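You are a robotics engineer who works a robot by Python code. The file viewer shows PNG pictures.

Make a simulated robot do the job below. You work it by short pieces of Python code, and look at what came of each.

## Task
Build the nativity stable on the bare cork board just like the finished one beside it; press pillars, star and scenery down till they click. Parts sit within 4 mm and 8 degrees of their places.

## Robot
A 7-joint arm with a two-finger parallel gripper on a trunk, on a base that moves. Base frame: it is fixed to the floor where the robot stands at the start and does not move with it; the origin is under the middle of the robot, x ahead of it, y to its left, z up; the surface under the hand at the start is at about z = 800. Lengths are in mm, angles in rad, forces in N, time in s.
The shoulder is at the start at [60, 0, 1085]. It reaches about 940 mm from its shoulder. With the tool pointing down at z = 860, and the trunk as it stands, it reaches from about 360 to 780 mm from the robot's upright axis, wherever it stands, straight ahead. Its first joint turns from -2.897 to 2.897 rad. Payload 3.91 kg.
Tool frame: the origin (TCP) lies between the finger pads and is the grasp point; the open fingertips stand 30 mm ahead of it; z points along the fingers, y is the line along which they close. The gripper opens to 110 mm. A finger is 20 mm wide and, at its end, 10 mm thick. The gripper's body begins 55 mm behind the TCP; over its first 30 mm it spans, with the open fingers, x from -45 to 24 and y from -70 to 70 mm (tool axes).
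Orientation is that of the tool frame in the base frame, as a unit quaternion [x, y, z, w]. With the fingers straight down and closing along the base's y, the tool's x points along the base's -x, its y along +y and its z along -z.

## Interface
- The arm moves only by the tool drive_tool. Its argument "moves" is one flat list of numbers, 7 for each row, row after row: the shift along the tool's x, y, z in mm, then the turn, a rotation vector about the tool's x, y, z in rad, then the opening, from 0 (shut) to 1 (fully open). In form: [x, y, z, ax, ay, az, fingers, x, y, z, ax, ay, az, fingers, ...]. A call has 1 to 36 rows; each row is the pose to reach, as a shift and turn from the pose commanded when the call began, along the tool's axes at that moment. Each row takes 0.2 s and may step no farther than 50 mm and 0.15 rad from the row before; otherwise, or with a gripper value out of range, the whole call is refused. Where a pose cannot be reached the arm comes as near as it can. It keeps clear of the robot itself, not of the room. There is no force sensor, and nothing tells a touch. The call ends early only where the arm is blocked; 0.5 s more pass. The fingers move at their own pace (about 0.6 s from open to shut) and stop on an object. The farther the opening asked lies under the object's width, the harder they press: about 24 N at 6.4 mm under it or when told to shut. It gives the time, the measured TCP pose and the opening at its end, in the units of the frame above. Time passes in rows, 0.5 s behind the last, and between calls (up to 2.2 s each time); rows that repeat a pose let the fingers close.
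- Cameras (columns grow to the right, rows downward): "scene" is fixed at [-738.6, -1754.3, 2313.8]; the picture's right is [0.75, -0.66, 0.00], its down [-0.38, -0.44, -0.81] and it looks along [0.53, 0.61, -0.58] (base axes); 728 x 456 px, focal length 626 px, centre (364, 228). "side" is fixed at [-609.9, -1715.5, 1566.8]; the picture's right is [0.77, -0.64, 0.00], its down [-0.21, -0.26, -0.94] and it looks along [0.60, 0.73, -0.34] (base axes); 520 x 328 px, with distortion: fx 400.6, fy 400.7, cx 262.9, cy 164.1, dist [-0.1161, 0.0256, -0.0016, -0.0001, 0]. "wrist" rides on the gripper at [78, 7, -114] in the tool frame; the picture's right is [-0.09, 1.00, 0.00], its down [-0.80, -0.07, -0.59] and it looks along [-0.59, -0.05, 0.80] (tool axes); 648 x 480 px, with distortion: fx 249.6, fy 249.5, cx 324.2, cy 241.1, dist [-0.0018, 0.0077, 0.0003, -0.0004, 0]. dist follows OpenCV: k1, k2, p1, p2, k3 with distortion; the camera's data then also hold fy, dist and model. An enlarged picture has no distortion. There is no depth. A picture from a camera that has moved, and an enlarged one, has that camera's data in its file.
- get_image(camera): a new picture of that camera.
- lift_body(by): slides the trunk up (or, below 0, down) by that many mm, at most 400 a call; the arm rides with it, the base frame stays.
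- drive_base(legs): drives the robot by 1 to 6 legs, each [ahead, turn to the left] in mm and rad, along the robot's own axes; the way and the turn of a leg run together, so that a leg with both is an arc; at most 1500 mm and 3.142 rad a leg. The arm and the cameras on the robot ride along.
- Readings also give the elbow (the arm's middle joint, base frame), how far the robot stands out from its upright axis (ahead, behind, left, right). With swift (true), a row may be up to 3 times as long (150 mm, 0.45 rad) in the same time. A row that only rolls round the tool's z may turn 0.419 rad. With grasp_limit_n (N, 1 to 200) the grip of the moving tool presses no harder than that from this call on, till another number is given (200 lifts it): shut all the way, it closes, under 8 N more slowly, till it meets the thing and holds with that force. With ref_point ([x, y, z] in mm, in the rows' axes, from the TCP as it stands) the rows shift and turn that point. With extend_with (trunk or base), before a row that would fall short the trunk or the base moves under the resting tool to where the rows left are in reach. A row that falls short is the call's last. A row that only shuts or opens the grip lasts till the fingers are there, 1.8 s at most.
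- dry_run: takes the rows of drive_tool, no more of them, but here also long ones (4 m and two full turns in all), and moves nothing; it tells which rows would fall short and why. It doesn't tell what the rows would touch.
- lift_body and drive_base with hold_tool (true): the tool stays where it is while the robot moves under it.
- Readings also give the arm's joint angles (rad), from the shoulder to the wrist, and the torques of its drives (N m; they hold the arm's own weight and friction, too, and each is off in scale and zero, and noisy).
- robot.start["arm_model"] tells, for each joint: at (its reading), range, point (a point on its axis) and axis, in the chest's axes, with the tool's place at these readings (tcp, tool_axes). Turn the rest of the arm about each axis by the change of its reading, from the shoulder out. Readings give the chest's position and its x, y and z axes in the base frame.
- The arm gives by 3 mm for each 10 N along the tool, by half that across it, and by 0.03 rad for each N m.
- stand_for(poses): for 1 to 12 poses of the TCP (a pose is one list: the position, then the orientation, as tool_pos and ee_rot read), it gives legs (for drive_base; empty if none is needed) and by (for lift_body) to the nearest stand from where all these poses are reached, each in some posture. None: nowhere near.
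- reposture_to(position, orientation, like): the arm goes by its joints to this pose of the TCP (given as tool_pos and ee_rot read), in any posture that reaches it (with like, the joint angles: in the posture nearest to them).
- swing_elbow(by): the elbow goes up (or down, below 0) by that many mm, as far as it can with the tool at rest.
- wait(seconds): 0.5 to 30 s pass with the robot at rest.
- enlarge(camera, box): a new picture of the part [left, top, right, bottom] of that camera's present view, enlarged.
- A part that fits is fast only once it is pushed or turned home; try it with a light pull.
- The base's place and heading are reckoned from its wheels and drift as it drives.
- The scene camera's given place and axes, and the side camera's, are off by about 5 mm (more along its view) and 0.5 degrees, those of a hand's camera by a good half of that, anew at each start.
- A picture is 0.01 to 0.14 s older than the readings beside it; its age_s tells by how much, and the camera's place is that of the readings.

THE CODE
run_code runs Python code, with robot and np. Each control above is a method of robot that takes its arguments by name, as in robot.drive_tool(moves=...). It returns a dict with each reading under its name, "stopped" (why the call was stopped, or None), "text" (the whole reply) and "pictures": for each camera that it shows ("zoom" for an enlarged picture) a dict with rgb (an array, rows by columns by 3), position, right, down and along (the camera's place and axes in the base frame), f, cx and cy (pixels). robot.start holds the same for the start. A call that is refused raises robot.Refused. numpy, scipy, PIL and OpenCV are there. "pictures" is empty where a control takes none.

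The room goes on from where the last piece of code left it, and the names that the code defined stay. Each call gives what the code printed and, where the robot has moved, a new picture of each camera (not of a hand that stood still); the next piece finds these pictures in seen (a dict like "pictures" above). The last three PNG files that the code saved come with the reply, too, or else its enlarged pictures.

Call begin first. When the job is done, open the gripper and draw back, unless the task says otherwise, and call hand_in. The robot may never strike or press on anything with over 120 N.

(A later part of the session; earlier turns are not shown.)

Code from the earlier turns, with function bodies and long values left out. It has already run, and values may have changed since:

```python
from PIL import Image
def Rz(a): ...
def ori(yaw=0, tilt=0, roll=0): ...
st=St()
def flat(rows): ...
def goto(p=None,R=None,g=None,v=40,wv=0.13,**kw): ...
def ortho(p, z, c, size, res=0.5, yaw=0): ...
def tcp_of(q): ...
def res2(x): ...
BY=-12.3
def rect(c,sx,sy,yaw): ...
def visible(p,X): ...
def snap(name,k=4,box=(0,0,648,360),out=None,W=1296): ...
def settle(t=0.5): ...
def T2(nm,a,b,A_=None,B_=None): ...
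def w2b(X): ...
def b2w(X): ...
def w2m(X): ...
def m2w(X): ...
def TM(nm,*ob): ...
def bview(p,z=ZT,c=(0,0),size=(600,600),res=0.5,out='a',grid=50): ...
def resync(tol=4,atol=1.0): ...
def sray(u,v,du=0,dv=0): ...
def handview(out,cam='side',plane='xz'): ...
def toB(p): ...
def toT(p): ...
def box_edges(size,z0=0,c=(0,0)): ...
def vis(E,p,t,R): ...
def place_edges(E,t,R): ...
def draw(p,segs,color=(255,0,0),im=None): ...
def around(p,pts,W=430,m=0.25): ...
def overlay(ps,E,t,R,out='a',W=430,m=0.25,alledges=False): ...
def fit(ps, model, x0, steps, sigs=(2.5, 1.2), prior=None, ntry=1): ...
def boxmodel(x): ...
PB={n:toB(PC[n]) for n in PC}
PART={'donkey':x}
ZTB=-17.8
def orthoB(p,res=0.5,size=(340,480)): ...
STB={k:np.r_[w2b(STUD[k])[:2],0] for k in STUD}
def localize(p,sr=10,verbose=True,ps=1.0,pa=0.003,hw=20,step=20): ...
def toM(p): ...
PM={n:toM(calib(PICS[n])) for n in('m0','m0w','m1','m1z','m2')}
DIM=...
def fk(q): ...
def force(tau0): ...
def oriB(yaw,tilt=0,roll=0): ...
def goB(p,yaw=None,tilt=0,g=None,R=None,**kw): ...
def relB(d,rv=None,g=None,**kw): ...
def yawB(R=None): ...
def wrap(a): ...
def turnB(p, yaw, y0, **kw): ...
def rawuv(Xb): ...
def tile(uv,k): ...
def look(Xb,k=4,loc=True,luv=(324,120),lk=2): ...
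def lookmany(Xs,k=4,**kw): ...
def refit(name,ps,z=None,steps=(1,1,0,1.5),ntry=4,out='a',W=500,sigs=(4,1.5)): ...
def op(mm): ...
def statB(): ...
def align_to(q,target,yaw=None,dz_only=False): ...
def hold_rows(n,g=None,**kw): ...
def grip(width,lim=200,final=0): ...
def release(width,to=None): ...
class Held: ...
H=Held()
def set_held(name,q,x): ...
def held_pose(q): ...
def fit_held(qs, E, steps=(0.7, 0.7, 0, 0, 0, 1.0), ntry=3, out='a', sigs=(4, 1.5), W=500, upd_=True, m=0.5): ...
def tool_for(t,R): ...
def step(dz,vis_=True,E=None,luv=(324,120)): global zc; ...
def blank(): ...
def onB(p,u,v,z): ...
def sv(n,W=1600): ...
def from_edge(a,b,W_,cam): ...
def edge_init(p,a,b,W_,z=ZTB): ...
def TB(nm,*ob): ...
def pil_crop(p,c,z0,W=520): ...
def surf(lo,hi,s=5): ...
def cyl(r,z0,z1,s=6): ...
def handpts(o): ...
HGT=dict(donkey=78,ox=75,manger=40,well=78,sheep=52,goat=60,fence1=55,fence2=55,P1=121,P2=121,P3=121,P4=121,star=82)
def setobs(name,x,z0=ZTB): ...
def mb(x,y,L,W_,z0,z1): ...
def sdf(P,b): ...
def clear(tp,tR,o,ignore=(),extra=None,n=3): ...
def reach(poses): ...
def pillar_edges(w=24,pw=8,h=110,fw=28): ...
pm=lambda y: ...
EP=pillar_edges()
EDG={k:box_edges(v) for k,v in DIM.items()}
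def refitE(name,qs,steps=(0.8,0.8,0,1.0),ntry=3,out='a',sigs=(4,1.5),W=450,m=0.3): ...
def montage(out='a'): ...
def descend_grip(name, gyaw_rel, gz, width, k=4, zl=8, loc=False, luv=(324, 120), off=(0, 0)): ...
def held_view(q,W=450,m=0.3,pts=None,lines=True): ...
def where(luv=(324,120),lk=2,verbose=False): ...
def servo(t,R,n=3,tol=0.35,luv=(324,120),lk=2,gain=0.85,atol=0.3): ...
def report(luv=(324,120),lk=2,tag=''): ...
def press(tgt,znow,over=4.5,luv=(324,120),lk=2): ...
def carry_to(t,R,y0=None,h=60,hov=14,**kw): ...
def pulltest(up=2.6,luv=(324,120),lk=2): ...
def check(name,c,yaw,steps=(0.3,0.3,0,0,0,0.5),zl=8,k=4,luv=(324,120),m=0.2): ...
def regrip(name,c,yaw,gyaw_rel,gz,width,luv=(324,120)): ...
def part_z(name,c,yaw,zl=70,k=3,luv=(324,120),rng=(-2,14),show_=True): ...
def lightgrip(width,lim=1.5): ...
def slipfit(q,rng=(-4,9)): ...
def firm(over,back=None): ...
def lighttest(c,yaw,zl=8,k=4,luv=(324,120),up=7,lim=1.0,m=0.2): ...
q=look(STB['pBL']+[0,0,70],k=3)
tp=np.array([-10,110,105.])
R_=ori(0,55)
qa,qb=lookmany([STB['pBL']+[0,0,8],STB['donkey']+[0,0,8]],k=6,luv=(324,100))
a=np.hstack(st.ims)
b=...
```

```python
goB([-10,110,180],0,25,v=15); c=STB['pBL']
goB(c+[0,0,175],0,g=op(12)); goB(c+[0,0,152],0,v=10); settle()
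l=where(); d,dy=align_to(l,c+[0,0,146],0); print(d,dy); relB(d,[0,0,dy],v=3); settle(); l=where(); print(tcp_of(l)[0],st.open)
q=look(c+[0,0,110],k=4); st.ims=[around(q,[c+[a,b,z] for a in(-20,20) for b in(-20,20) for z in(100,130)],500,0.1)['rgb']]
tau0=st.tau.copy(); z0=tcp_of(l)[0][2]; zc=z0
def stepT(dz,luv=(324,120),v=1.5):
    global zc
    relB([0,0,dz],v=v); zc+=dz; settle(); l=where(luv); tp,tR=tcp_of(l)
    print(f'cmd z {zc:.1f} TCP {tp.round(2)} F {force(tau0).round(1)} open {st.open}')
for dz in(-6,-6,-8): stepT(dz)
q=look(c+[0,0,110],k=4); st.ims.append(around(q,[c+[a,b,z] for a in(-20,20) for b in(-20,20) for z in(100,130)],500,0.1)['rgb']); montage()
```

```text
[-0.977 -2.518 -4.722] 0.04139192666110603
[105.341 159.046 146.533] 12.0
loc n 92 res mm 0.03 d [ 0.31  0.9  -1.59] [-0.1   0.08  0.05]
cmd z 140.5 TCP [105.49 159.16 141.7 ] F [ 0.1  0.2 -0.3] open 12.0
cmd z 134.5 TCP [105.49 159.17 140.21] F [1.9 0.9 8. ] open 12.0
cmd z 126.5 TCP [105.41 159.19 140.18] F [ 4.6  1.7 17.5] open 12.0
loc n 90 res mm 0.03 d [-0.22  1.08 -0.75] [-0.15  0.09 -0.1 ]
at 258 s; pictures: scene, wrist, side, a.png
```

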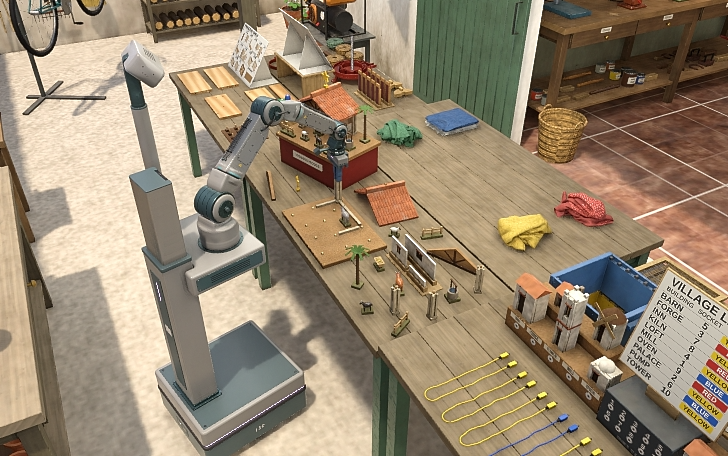

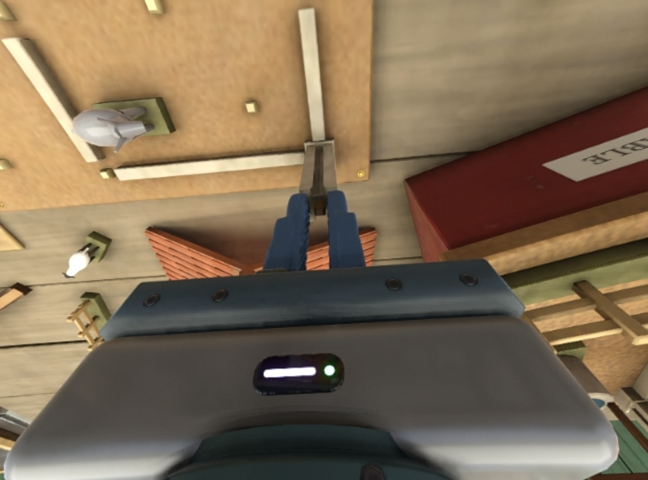

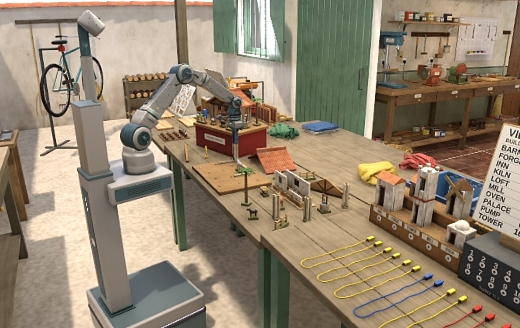

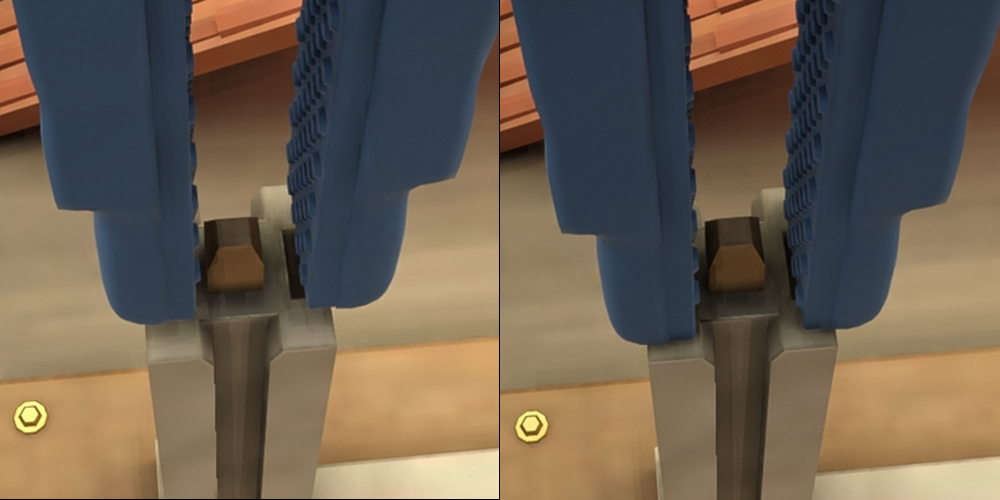

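```python
for dz in(-6,-5): stepT(dz)
relB([0,0,22],v=3); relB([0,0,22],v=6); goto(g=op(44)); hold_rows(3)
regrip('P1',STB['pBL'],0,0,95,24)
tau0=st.tau.copy(); zc=0
for dz in(1,1,1,1,1,1): step(dz)
blank()
```

```text
cmd z 120.5 TCP [105.37 159.27 140.11] F [ 7.8  2.5 27.3] open 12.0
cmd z 115.5 TCP [105.34 159.17 140.12] F [ 9.3  3.6 34.2] open 12.0
align [-0.42 -0.21 -2.41] 0.06
align [0.44 0.39 0.22] 0.04
in tool [-0.52  0.18 94.75]
grip: opening 23.5
gripped part [104.55 160.4    0.32] rpy [-0.08 -0.01  0.4 ] open 23.5 n 64
cmd z 1.0 read-cmd [-0.34   1.59  -1.178] F [ 1.9  1.3 -2.5] open 23.5 | part [104.56 160.39   0.34] rpy [-0.06 -0.06  0.38]
cmd z 2.0 read-cmd [-0.34   1.59  -2.178] F [ 0.9  1.8 -3.6] open 23.5 | part [104.56 160.38   0.34] rpy [-0.05 -0.03  0.39]
cmd z 3.0 read-cmd [ 0.841  1.336 -0.078] F [ 0.3  1.6 -1.1] open 23.5 | part [104.78 160.03   2.95] rpy [ 0.2  -0.07  0.41]
cmd z 4.0 read-cmd [-0.51   2.372 -0.378] F [-0.1  0.9 -1. ] open 23.5 | part [104.31 159.81   4.54] rpy [0.19 0.02 0.41]
cmd z 5.0 read-cmd [ 1.22   1.009 -0.278] F [-0.2 -0.3 -0.8] open 23.5 | part [104.47 159.81   5.13] rpy [0.03 0.04 0.4 ]
cmd z 6.0 read-cmd [1.143 0.89  1.022] F [-1.5  1.3 -0.8] open 23.5 | part [104.64 159.8    6.71] rpy [0.24 0.09 0.43]
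at 279 s; pictures: scene, wrist, side, a.png
```

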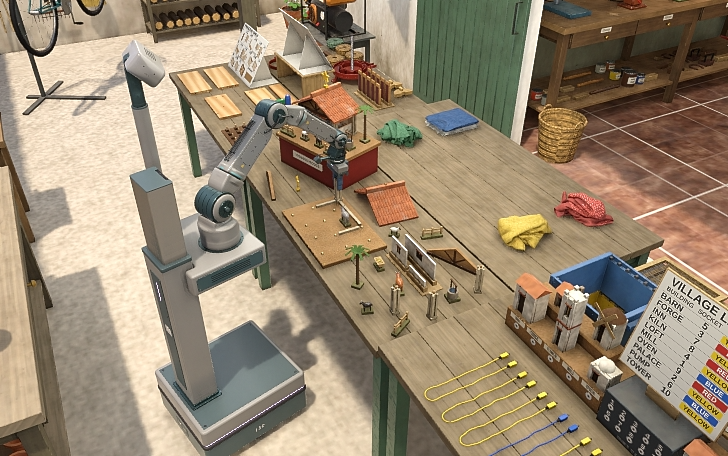

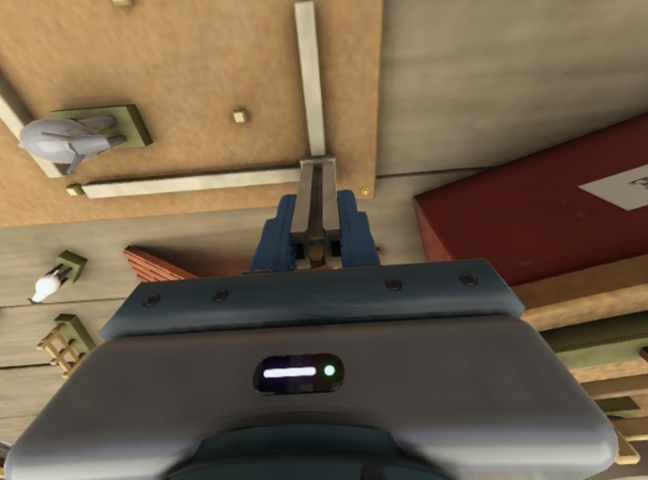

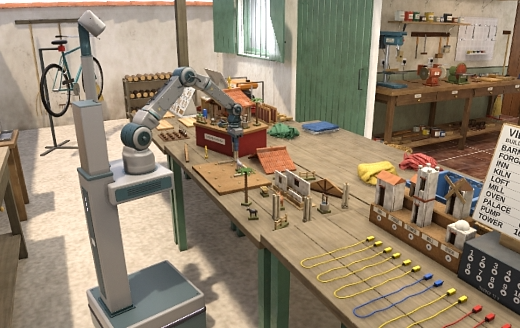

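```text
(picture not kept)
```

```python
def pull_log(n=8,dz=0.5):
    settle(); tau0=st.tau.copy(); l=where(); z0=tcp_of(l)[0][2]; out=[]
    for i in range(n):
        relB([0,0,dz],v=1.5); settle(); l=where(); z=tcp_of(l)[0][2]-z0; out.append((round((i+1)*dz,1),round(z,2),round(force(tau0)[2],1)))
        if z>1.5: break
    print([tuple(float(a) for a in o) for o in out]); return z
relB([0,0,-5],v=1.5); report(tag='lowered'); release(24,34); settle(1)
regrip('P1',STB['pBL'],0,0,95,24); print('UNPRESSED'); z=pull_log()
relB([0,0,-z],v=1.5); firm(6,back=4); release(24,34)
regrip('P1',STB['pBL'],0,0,95,24); print('PRESSED'); z=pull_log()
blank()
```

```text
lowered part [104.83 160.     1.36] rpy [-0.07  0.06  0.42] open 23.5 n 66
released: opening 34.0
align [ 0.29  0.17 -2.58] 0.13
align [ 0.31  0.07 -0.56] 0.12
in tool [-0.08  0.   95.37]
grip: opening 23.5
gripped part [104.71 160.17   0.02] rpy [-0.06  0.01 -0.03] open 23.5 n 64
UNPRESSED
[(0.5, 0.0, -1.2), (1.0, 0.07, -1.5), (1.5, 0.01, -1.2), (2.0, 0.01, -2.7), (2.5, 0.03, -4.1), (3.0, 4.08, -0.5)]
press F [0.1 0.6 9. ] defl [0.  1.3 7.4] open 23.5
released: opening 33.8
align [-0.49 -0.31 -2.38] -0.36
align [ 0.1   0.49 -0.3 ] 0.13
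in tool [-0.23  0.15 95.3 ]
grip: opening 23.6
gripped part [104.64 160.47  -0.09] rpy [-0.17 -0.01  0.01] open 23.6 n 64
PRESSED
[(0.5, 0.07, -1.2), (1.0, 0.14, -1.3), (1.5, 0.15, -2.8), (2.0, 0.11, -4.1), (2.5, 2.76, -1.4)]
at 312 s; pictures: scene, wrist, side, a.png
```

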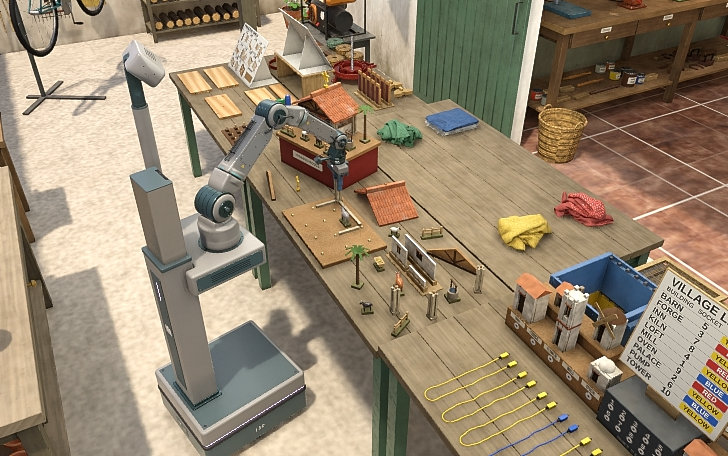

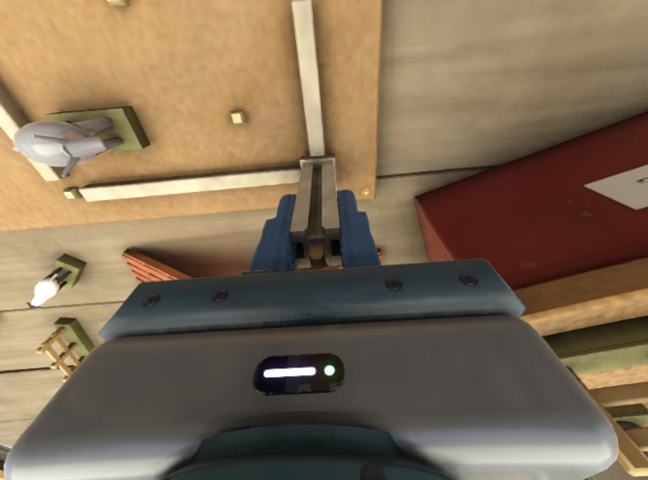

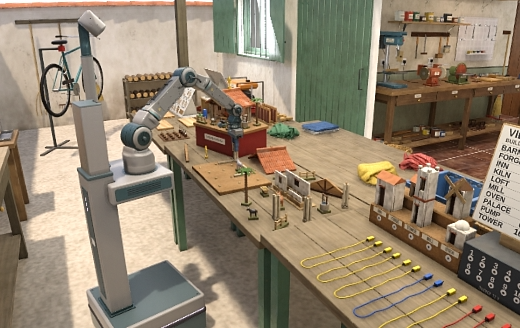

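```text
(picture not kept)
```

```python
relB([0,0,13],v=2); settle(); relB([0,0,-3],v=1.5); settle(); relB([0,0,-0.5],v=1.5)
print('FREE AIR'); z=pull_log()
relB([0,0,-z-2],v=1.5); settle(); relB([0,0,-0.5],v=1.5)
print('FREE AIR'); z=pull_log(); report()
blank()
```

```text
FREE AIR
[(0.5, 0.14, 0.2), (1.0, 0.94, 0.1), (1.5, 1.76, 0.2)]
FREE AIR
[(0.5, 0.73, -0.3), (1.0, 1.54, 0.5)]
 part [104.38 159.88  10.3 ] rpy [-0.17  0.01  0.01] open 23.6 n 72
at 324 s; pictures: scene, wrist, side, a.png
```

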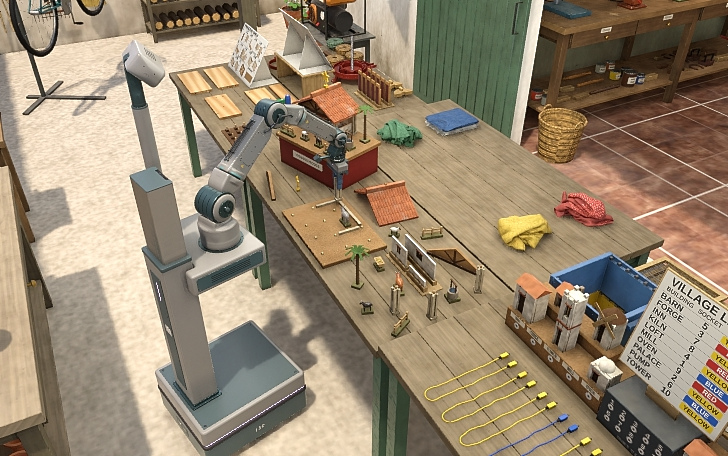

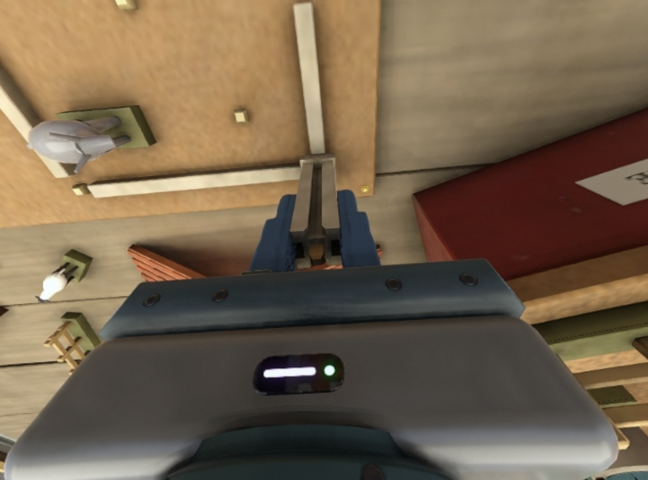

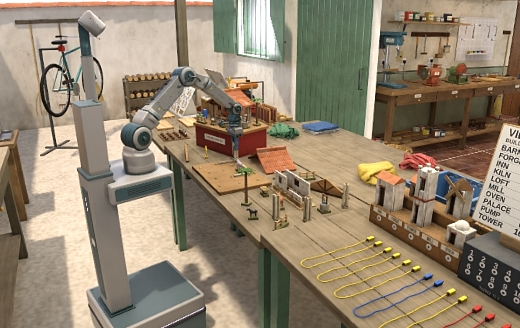

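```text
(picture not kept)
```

```python
def press(tgt,znow,over=6.5,luv=(324,120),lk=2,test=True):
    tgt=np.array(tgt,float)
    relB([0,0,tgt[2]+4.5-znow],v=2); t,R=report(luv,lk,'engaged')
    e=tgt-t
    if t[2]-tgt[2]>6.8 or np.abs(e[:2]).max()>2.2: print('NOT ENGAGED'); return False
    tau=st.tau.copy(); h=t[2]-tgt[2]
    relB([e[0]*0.6,e[1]*0.6,-h-over],v=1.5); t,R=report(luv,lk,'pressed'); Fz=force(tau)[2]; print('   F',force(tau).round(1))
    ok=abs(t[2]-tgt[2])<1.1
    if not ok: print('NOT SEATED'); relB([0,0,over-2],v=1); return False
    if test:
        relB([0,0,over-2],v=1.0); settle(); up=over-2
        for i in range(8):
            if force(tau)[2]<-1.7: break
            relB([0,0,0.6],v=1); up+=0.6; settle()
            if up>over+1.9: break
        Fp=force(tau)[2]; t2,R2=report(luv,lk,'pulled '); ok=(t2[2]-t[2])<0.5 and Fp<-1.2
        print('   pull %.1f mm past seat, F %.1f, rose %.2f ->'%(up-over,Fp,t2[2]-t[2]),'CLICKED' if ok else 'NOT SURE')
        relB([0,0,-up],v=1.5); settle()
    relB([0,0,over-2.5],v=1.0); settle(); print('   rest F',force(tau).round(1))
    return ok
hold_rows(1,g=0,grasp_limit_n=200)
tgt=STB['pBL']; tt,RR=servo(tgt+[0,0,11],Rz(0),n=1)
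ok=press(tgt,tt[2])
release(24,46); relB([0,0,10],v=5); relB([0,0,65],v=25); settle()
q=check('P1',STB['pBL'],0,steps=(0.3,0.3,0.3,0,0,0.5),zl=70,k=3); montage()
```

```text
n 73 error [0.43 0.09 0.77] [ 0.21 -0.01 -0.  ]
  n 73 error [-0.28  0.1   0.1 ] [ 0.16 -0.12  0.02]
engaged part [105.22 159.86   4.65] rpy [-0.16 -0.08 -0.01] open 23.6 n 71
pressed part [104.58 160.43   0.02] rpy [-0.17  0.03 -0.02] open 23.6 n 64
   F [1.7 4.2 9.3]
pulled  part [104.89 160.06   2.75] rpy [-0.14  0.03 -0.01] open 23.6 n 69
   pull 2.2 mm past seat, F -0.0, rose 2.73 -> NOT SURE
   rest F [-0.3  0.   3.7]
released: opening 45.8
loc n 101 res mm 0.04 d [-0.4   1.75 -1.21] [-0.22  0.1  -0.06]
P1 off its place by [ 0.43  0.01 -0.64  0.    0.    0.17] score 11.9
at 346 s; pictures: scene, wrist, side, a.png
```

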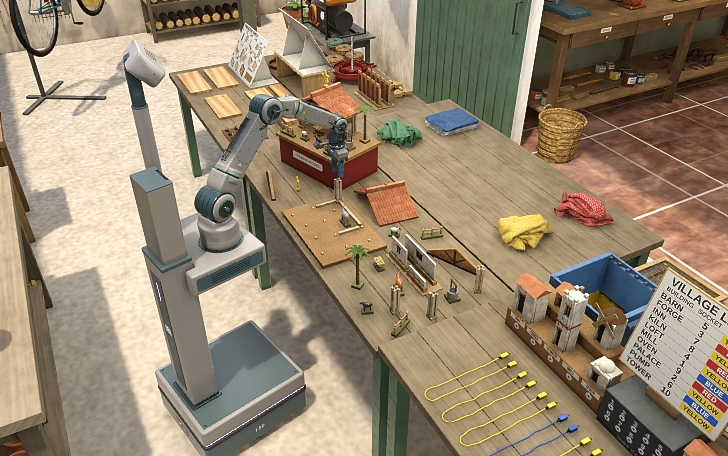

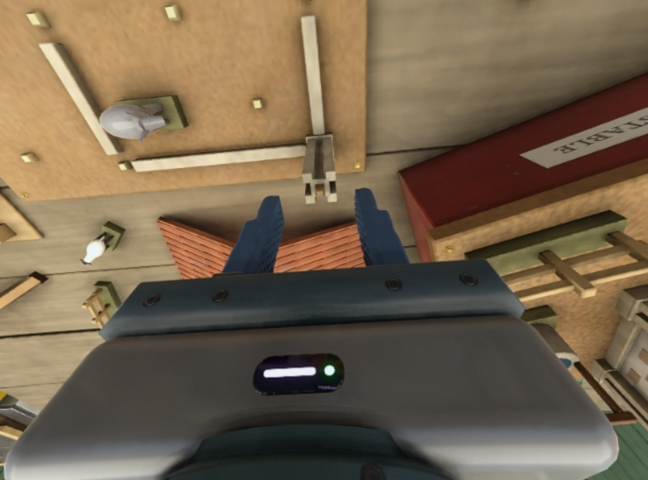

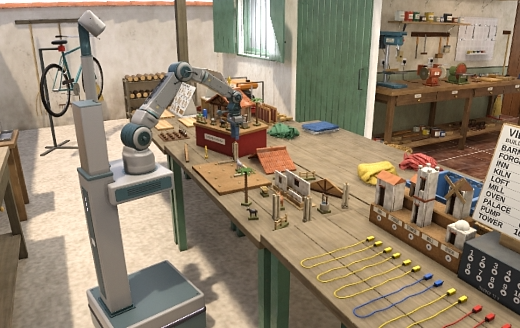

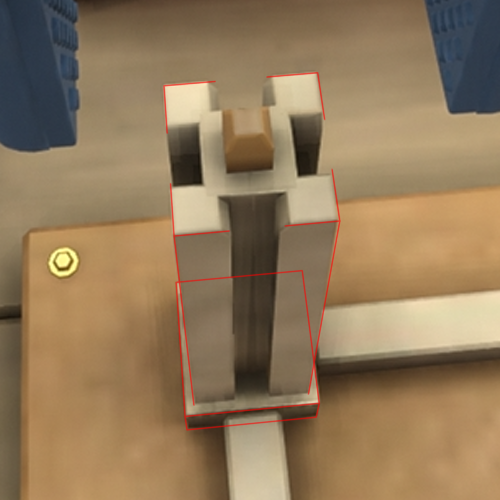

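```python
def press(tgt,znow,over=6.0,luv=(324,120),lk=2,test=True,pull=1.3):
    tgt=np.array(tgt,float)
    relB([0,0,tgt[2]+4.5-znow],v=2); t,R=report(luv,lk,'engaged')
    e=tgt-t
    if t[2]-tgt[2]>6.8 or np.abs(e[:2]).max()>2.2: print('NOT ENGAGED'); return False
    tau=st.tau.copy(); h=t[2]-tgt[2]
    relB([e[0]*0.6,e[1]*0.6,-h-over],v=1.5); t,R=report(luv,lk,'pressed'); print('   F',force(tau).round(1))
    ok=abs(t[2]-tgt[2])<1.2
    if not ok: print('NOT SEATED'); relB([0,0,over-2],v=1); return False
    if test:
        up=over+(t[2]-tgt[2])
        relB([0,0,up-1.5],v=1.0); settle(); relB([0,0,1.5+pull],v=0.5); settle()
        Fp=force(tau)[2]; t2,R2=report(luv,lk,'pulled '); ok=(t2[2]-t[2])<0.4
        print('   pull F %.1f, rose %.2f ->'%(Fp,t2[2]-t[2]),'CLICKED' if ok else 'NOT SURE')
        relB([0,0,-up-pull],v=1.5); settle(); print('   F',force(tau).round(1))
    relB([0,0,over-2.0],v=1.0); settle(); print('   rest F',force(tau).round(1))
    return ok
def dryB(wps):
    r=robot.dry_run(moves=flat([(b2w(p),Rz(BY)@R,1.0) for p,R in wps])); print(r['text'].split('\n')[0][:400]); return 'every row' in r['text']
for k,gy in(('manger',-98),('goat',-20),('ox',-107),('ox',73),('sheep',-46)):
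    x=PART[k]; print(k,gy,end=': '); dryB([([0,0,200],ori(0)),([x[0],x[1],200],ori(gy)),([x[0],x[1],15],ori(gy))])
om=ortho(toB(PB['R1']),ZTB+38,PART['manger'][:2],(70,70),0.15,PART['manger'][3]-90); om2=ortho(PM['m2'],38.5,STB['manger'][:2]+[-1,-0.4],(70,70),0.15,0)
Image.fromarray(np.hstack([om['rgb'],om2['rgb']])).save('a.png')
```

```text
manger -98: every row is in reach
goat -20: every row is in reach
ox -107: every row is in reach
ox 73: every row is in reach
sheep -46: every row is in reach
at 346 s; pictures: scene, wrist, side, a.png
```

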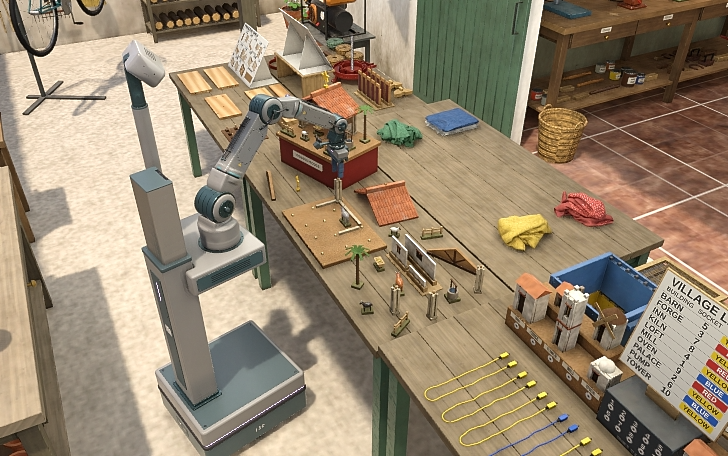

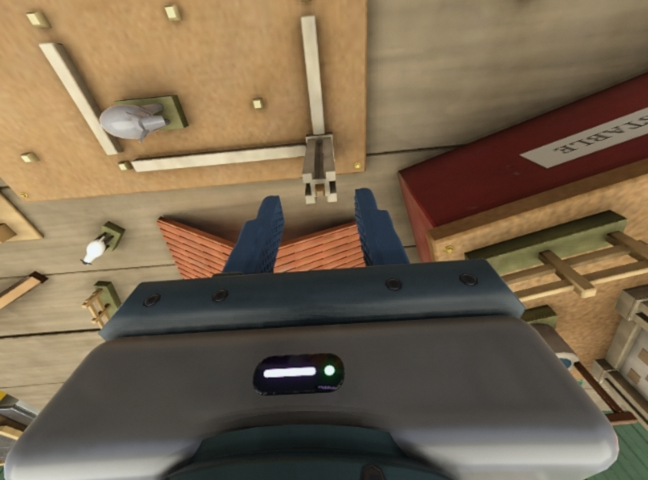

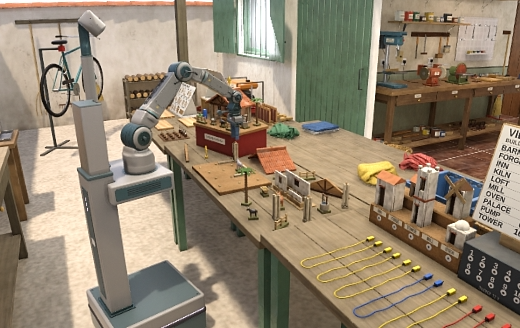

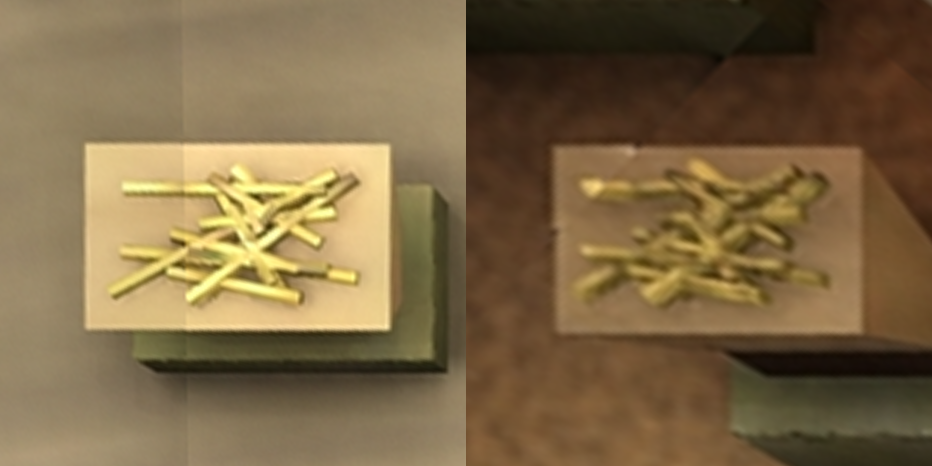

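```python
def path_clear(p0,p1,y0,y1,o,ignore=(),extra=None,n=8):
    best=(1e9,'',0)
    for i in range(n+1):
        p=np.array(p0,float)+(np.array(p1,float)-p0)*i/n; k,d_=clear(p,ori(y0+(y1-y0)*i/n),o,ignore,extra,1)[0]
        best=min(best,(d_,k,i))
    return best
def heldpts(name):
    L,W_,_=DIM[name]; return surf([-L/2,-W_/2,0],[L/2,W_/2,HGT[name]])@H.R.T+H.t
def safe_move(p,yaw,ignore=(),minc=8,held=False,g=None,v=35):
    p0=w2b(st.cp); y0=st.yaw; ex=heldpts(H.name) if held else None
    c=path_clear(p0,p,y0,yaw,max(st.open,110*(g or 0)),ignore,ex); 
    assert c[0]>=minc,('clearance',c)
    if g is not None: st.g=g
    ok=turnB(p,yaw,y0,v=v); st.yaw=yaw; assert ok; assert not resync(6,1.5)
def pick_scenery(name,gy,hz=215,gz=33,margin=18,luv=(324,120),loc=False,lift=215):
    x=PART[name]; w_=DIM[name][1]; rel=round(wrap(gy-x[3])/90)*90
    p0=w2b(st.cp); safe_move([p0[0],p0[1],hz],st.yaw)
    safe_move([x[0],x[1],hz],gy,g=op(w_+margin))
    safe_move([x[0],x[1],ZTB+gz+HGT[name]+12],gy,ignore=(name,),v=20)
    q=descend_grip(name,rel,gz,w_,loc=loc,luv=luv); st.yaw=yawB() if abs(yawB()-gy)<90 else yawB()+360*round((gy-yawB())/360)
    relB([0,0,12],v=4); relB([0,0,60],v=15); settle()
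    q=look(w2b(st.p)-[0,0,gz-8],loc=False); print('slip',round(slipfit(q,(-3,3)),1)); st.ims=st.ims[-2:]+[held_view(q)]
    p0=w2b(st.cp); goB([p0[0],p0[1],lift],v=25); montage(); statB()
st.yaw=yawB()
pick_scenery('manger',-98)
```

```text
manger fit [  53.57 -299.37  -17.8    82.12] moved [ 1.62 -0.42  0.    0.  ] score 5.5
align [ -0.5  -1.8 -50.4] 0.08
manger fit [  52.63 -299.63  -17.8    82.12] moved [ 0.67 -0.67  0.    0.  ] score 5.2
align [-1.3 -0.4 -3.5] 0.16
grip: opening 27.6
manger fit [  52.14 -299.06  -17.8    82.47] moved [-0.49  0.57  0.    0.  ] score 4.7
in tool [ 0.17  0.32 31.99]
slip -0.1
TCP_b [  51.7 -299.5  213.1] cmd [  50.1 -301.2  215. ] rot err [0.12 0.23 0.27] open 27.6 q [ 0.33  0.73 -0.64  1.41  0.44  1.15  0.89]
at 364 s; pictures: scene, wrist, side, a.png
```

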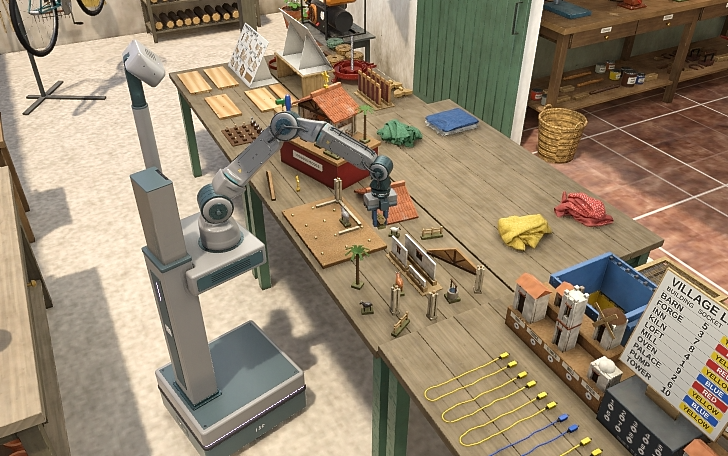

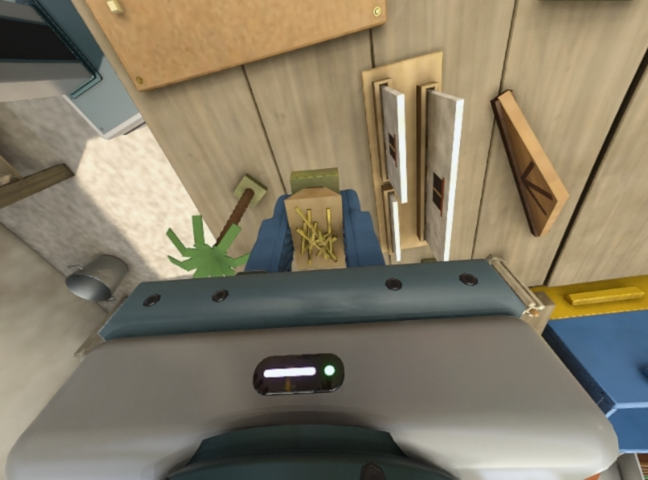

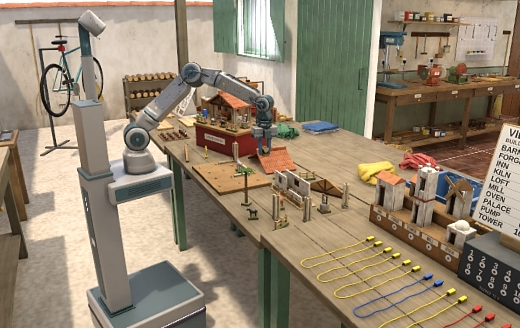

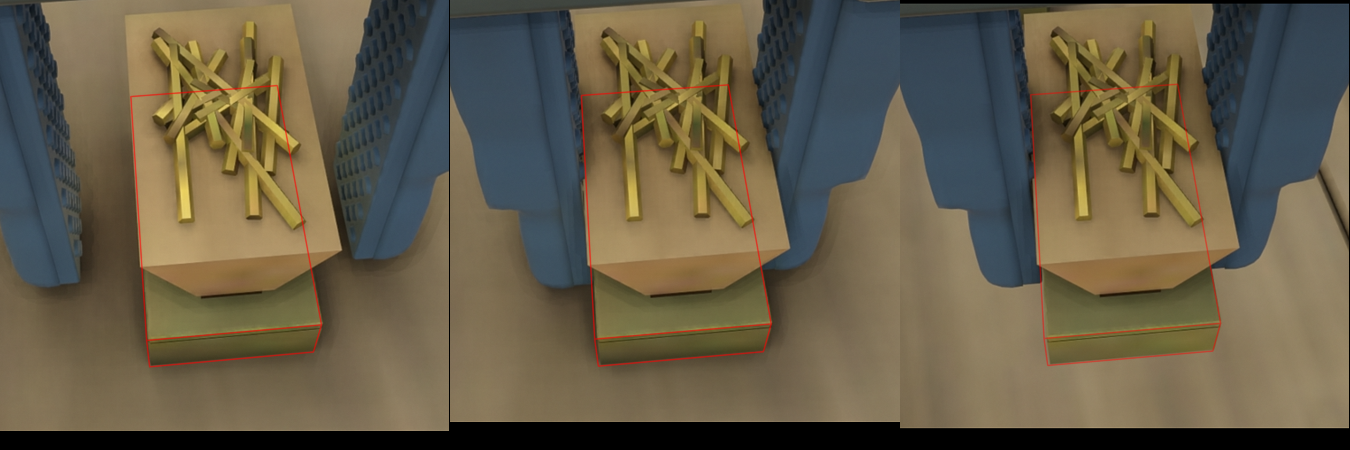

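```python
def place(name,stud,hd,py=None,luv=(324,120),lk=2,margin=16,rise=None,zl=8,k=4,over=6.0):
    tgt=STB[stud]; R=Rz(hd); tp,tR=tool_for(tgt,R); ty=yawB(tR); py=ty if py is None else py; ty=py+wrap(ty-py)
    z=w2b(st.cp)[2]
    safe_move([tp[0],tp[1],z],ty,held=True)
    print('clear',clear(tp,tR,H.w+margin,('board','table')))
    safe_move([tp[0],tp[1],tp[2]+45],ty,held=True,v=25,minc=5)
    tp,tR=tool_for(tgt+[0,0,15],R); goB(tp,R=tR,v=10)
    tt,RR=servo(tgt+[0,0,13],R,luv=luv,lk=lk,n=2,tol=0.45,atol=0.4)
    if np.abs(tt-tgt)[:2].max()>1.3: print('POOR ALIGN'); return False
    ok=press(tgt,tt[2],luv=luv,lk=lk,over=over)
    q=look(tgt+[0,0,zl],k=k,luv=luv,lk=lk); print('slip',round(slipfit(q,(-4,4)),1)); st.ims=[held_view(q)]
    if ok: finish(name,stud,hd,margin,rise,zl,k,luv)
    else: montage()
    return ok
def finish(name,stud,hd,margin=16,rise=None,zl=8,k=4,luv=(324,120)):
    tgt=STB[stud]
    release(H.w,H.w+margin); relB([0,0,10],v=5); relB([0,0,(HGT[name]+5 if rise is None else rise)],v=20); settle()
    setobs(name,[tgt[0],tgt[1],0,hd],0); DONE[name]=(stud,hd)
    check(name,tgt,hd,zl=zl,k=k,luv=luv); montage()
DONE={'donkey':('donkey',90),'P1':('pBL',0)}
print(place('manger','manger',90))
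```

```text
clear [('donkey', 7.8), ('sills', 73.7), ('P1', 80.1)]
  n 121 error [-0.88 -1.09 -1.89] [-0.38  0.26 -0.15]
  n 121 error [-0.47 -0.3  -0.77] [ 0.06 -0.02 -0.14]
  n 118 error [-0.45 -0.03  0.72] [ 0.04 -0.06  0.34]
engaged part [-11.96  50.59   5.22] rpy [ 0.02  0.12 89.64] open 27.6 n 112
pressed part [-11.62  50.35   0.74] rpy [-0.23 -0.07 89.69] open 27.6 n 102
   F [ 3.9  1.5 14.2]
pulled  part [-11.64  50.34   0.73] rpy [-0.2  -0.08 89.69] open 27.6 n 102
   pull F -1.2, rose -0.01 -> CLICKED
   F [ 1.   3.6 12.8]
   rest F [0.6 1.  6.7]
loc n 102 res mm 0.04 d [ 0.31 -0.04 -0.59] [-0.03  0.02 -0.09]
slip -0.1
released: opening 43.1
loc n 173 res mm 0.03 d [-0.13 -0.26 -0.21] [-0.11  0.1   0.04]
manger off its place by [ 0.51 -0.1   0.    0.    0.    0.72] score 5.3
True
at 387 s; pictures: scene, wrist, side, a.png
```

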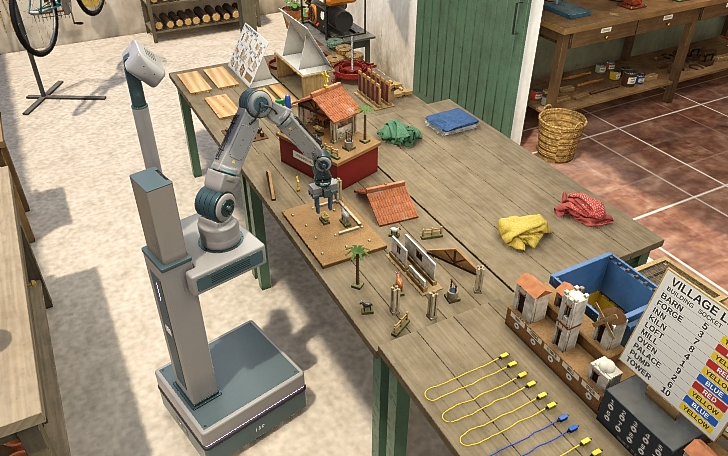

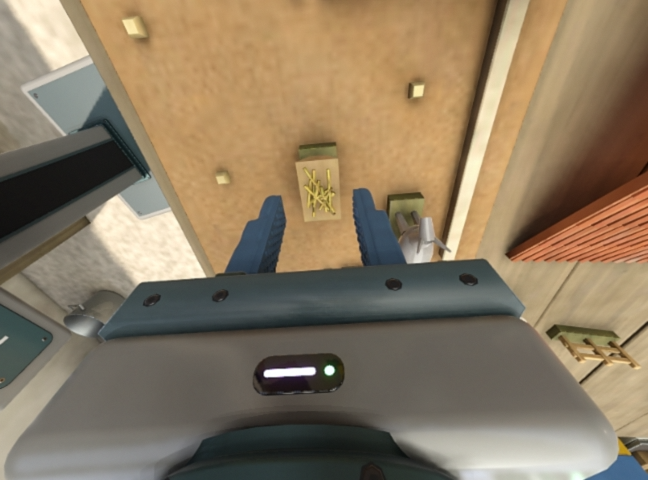

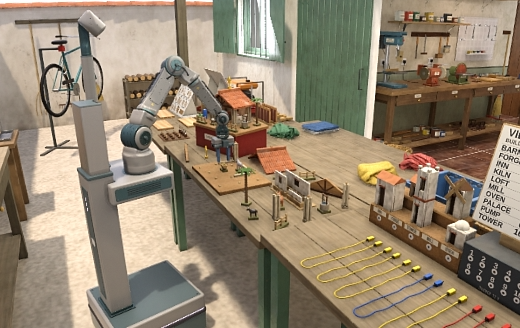

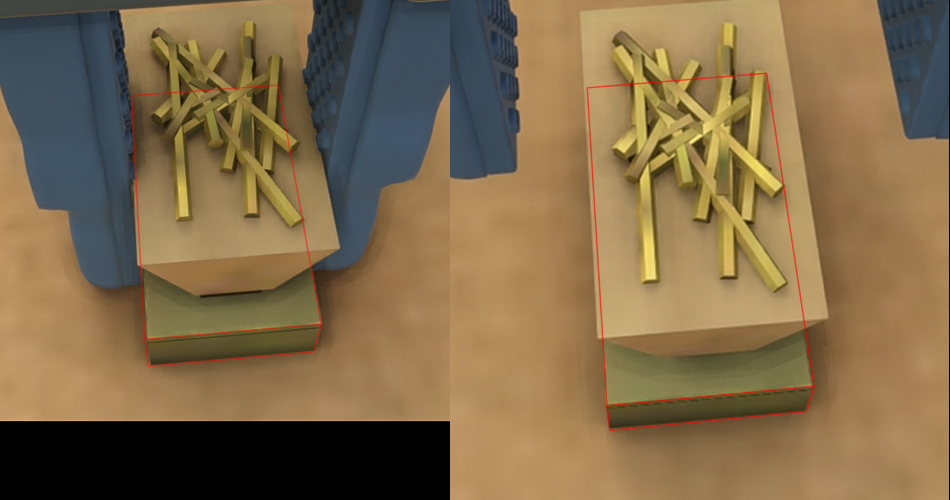

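```python
PART['ox'][:4]=[52.9,-447.8,ZTB,73.3]
pick_scenery('ox',73,margin=20)
```

```text
ox fit [  52.85 -449.64  -17.8    73.3 ] moved [-0.05 -1.84  0.    0.  ] score 5.4
align [ -2.2  -2.6 -86.7] 0.5
ox fit [  52.77 -449.11  -17.8    73.3 ] moved [-0.13 -1.31  0.    0.  ] score 5.0
align [ 0.3 -1.  -2.5] -0.3
grip: opening 26.5
ox fit [  53.03 -449.14  -17.8    73.31] moved [ 0.26 -0.02  0.    0.  ] score 5.2
in tool [-0.01 -0.67 31.31]
slip 0.0
TCP_b [  52.3 -450.1  213.4] cmd [  51.  -451.4  215. ] rot err [ 0.1   0.06 -0.08] open 26.5 q [ 0.89  0.92 -0.08  0.9   0.07  1.33 -2.01]
at 408 s; pictures: scene, wrist, side, a.png
```

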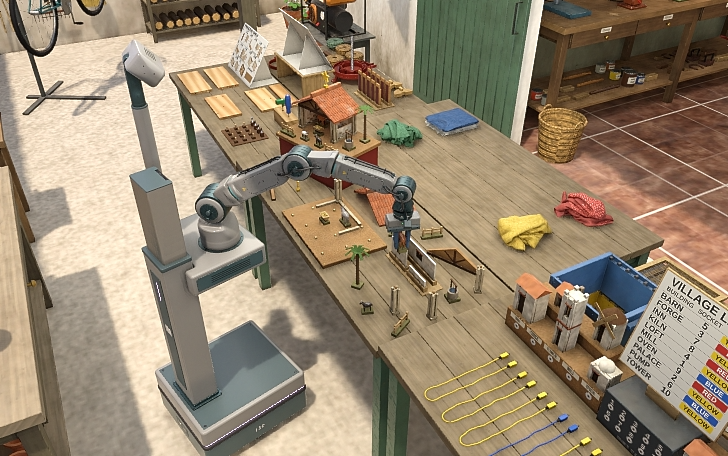

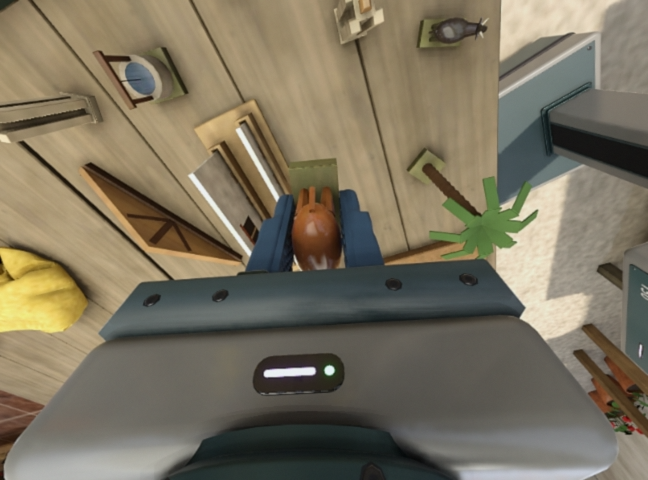

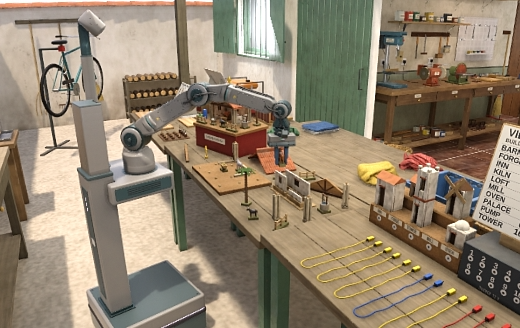

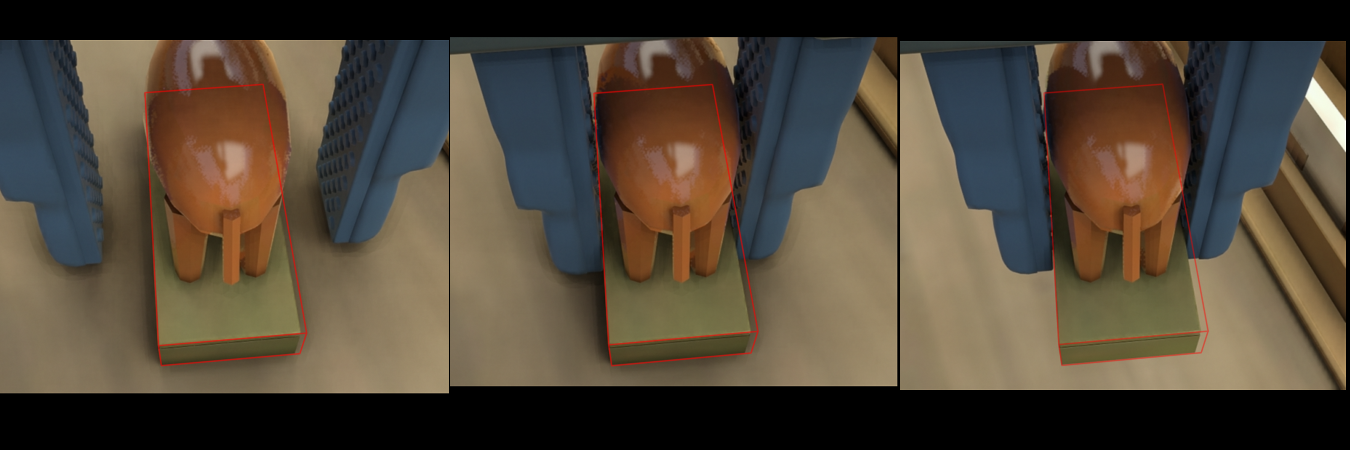

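```python
ps=[PB[n] for n in('R0','R1','R2')]
for L0_ in (58,62,65):
    x,s_=fit(ps,boxmodel,[52.6,-448,ZTB,73.3,L0_,26.6,11.8],[0.7,0.7,0,0.7,1,0,0],ntry=5,sigs=(1.5,1.0)); print(x,s_)
overlay(ps,*boxmodel(x),W=500,m=0.15)
```

```text
[  51.897 -447.521  -17.8     72.984   59.514   26.6     11.8  ] 24.333745946525255
[  51.896 -447.523  -17.8     72.98    59.523   26.6     11.8  ] 24.333829054721868
[  51.897 -447.516  -17.8     72.975   59.504   26.6     11.8  ] 24.33356092876279
at 408 s; pictures: a.png
```

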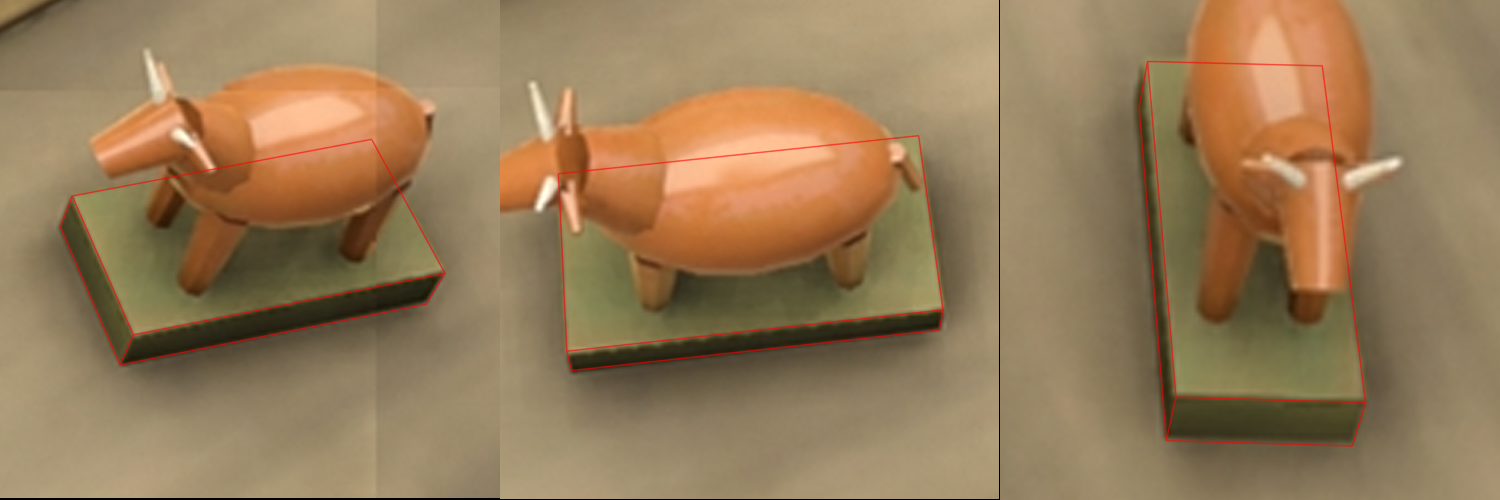

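```python
DIM['ox']=(60,26.8,12); EDG['ox']=box_edges(DIM['ox']); H.E=EDG['ox']; H.w=26.8; H.t[1]=0; H.t[2]=32.0; H.t[0]-=0.2
safe_move([30,-100,215],0,held=True)
print(place('ox','ox',-90,py=-90,margin=14))
```

```text
clear [('sills', 9.4), ('P1', 17.7), ('donkey', 20.9)]
  n 40 error [-0.32 -0.97 -1.86] [-0.23 -0.35  0.13]
  n 35 error [ 0.11 -0.27  0.21] [0.15 0.19 0.11]
engaged part [ 59.06 103.11   5.  ] rpy [  0.1   -0.16 -90.11] open 26.5 n 31
pressed part [ 58.03 103.13   0.23] rpy [ -0.04  -0.05 -90.1 ] open 26.5 n 26
   F [-1.7  1.8 10.5]
pulled  part [ 58.04 103.13   0.29] rpy [  0.02  -0.1  -90.05] open 26.5 n 26
   pull F -2.8, rose 0.06 -> CLICKED
   F [ 1.2 -0.7  9.6]
   rest F [-3.  -0.8  4.4]
loc n 27 res mm 0.04 d [-0.77  0.06 -0.18] [-0.04  0.12 -0.01]
slip -0.1
released: opening 40.2
loc n 114 res mm 0.04 d [ 0.26 -0.06 -0.38] [ 0.11  0.15 -0.04]
ox off its place by [-0.1  -0.07  0.    0.    0.   -0.38] score 5.9
True
at 434 s; pictures: scene, wrist, side, a.png
```

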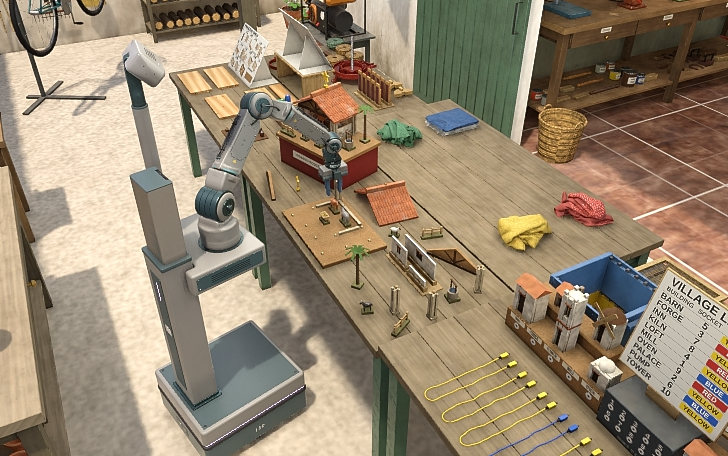

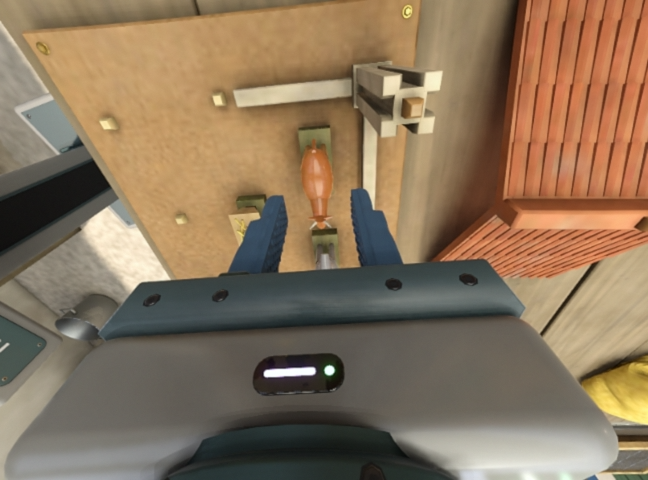

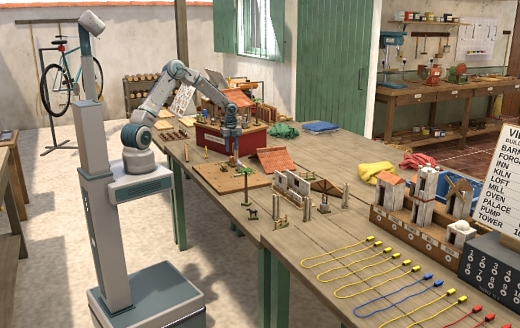

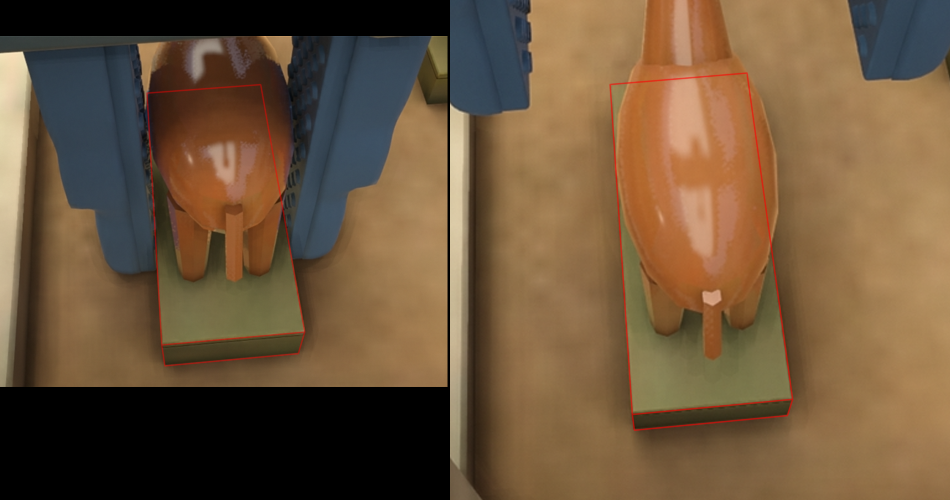

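```python
def survey(name,pos,yaw,k=5,extra=(),zl=8,steps=(1,1,0,1.5),hz=215):
    x=PART[name]; p0=w2b(st.cp)
    if p0[2]<hz-1: safe_move([p0[0],p0[1],hz],st.yaw)
    safe_move(pos,yaw); settle(); q=look([x[0],x[1],x[2]+zl],k=k,loc=False)
    PART[name]=refitE(name,[q]+[PB[n] for n in extra],steps=steps,ntry=6,out=None,sigs=(3,1.3)); setobs(name,PART[name]); montage(); return q
q=survey('goat',[-90,-490,215],-80,extra=('R1',))
```

```text
goat fit [-101.93 -493.6   -17.8   159.94] moved [-0.38 -0.19  0.   -0.3 ] score 9.0
at 439 s; pictures: scene, wrist, side, a.png
```

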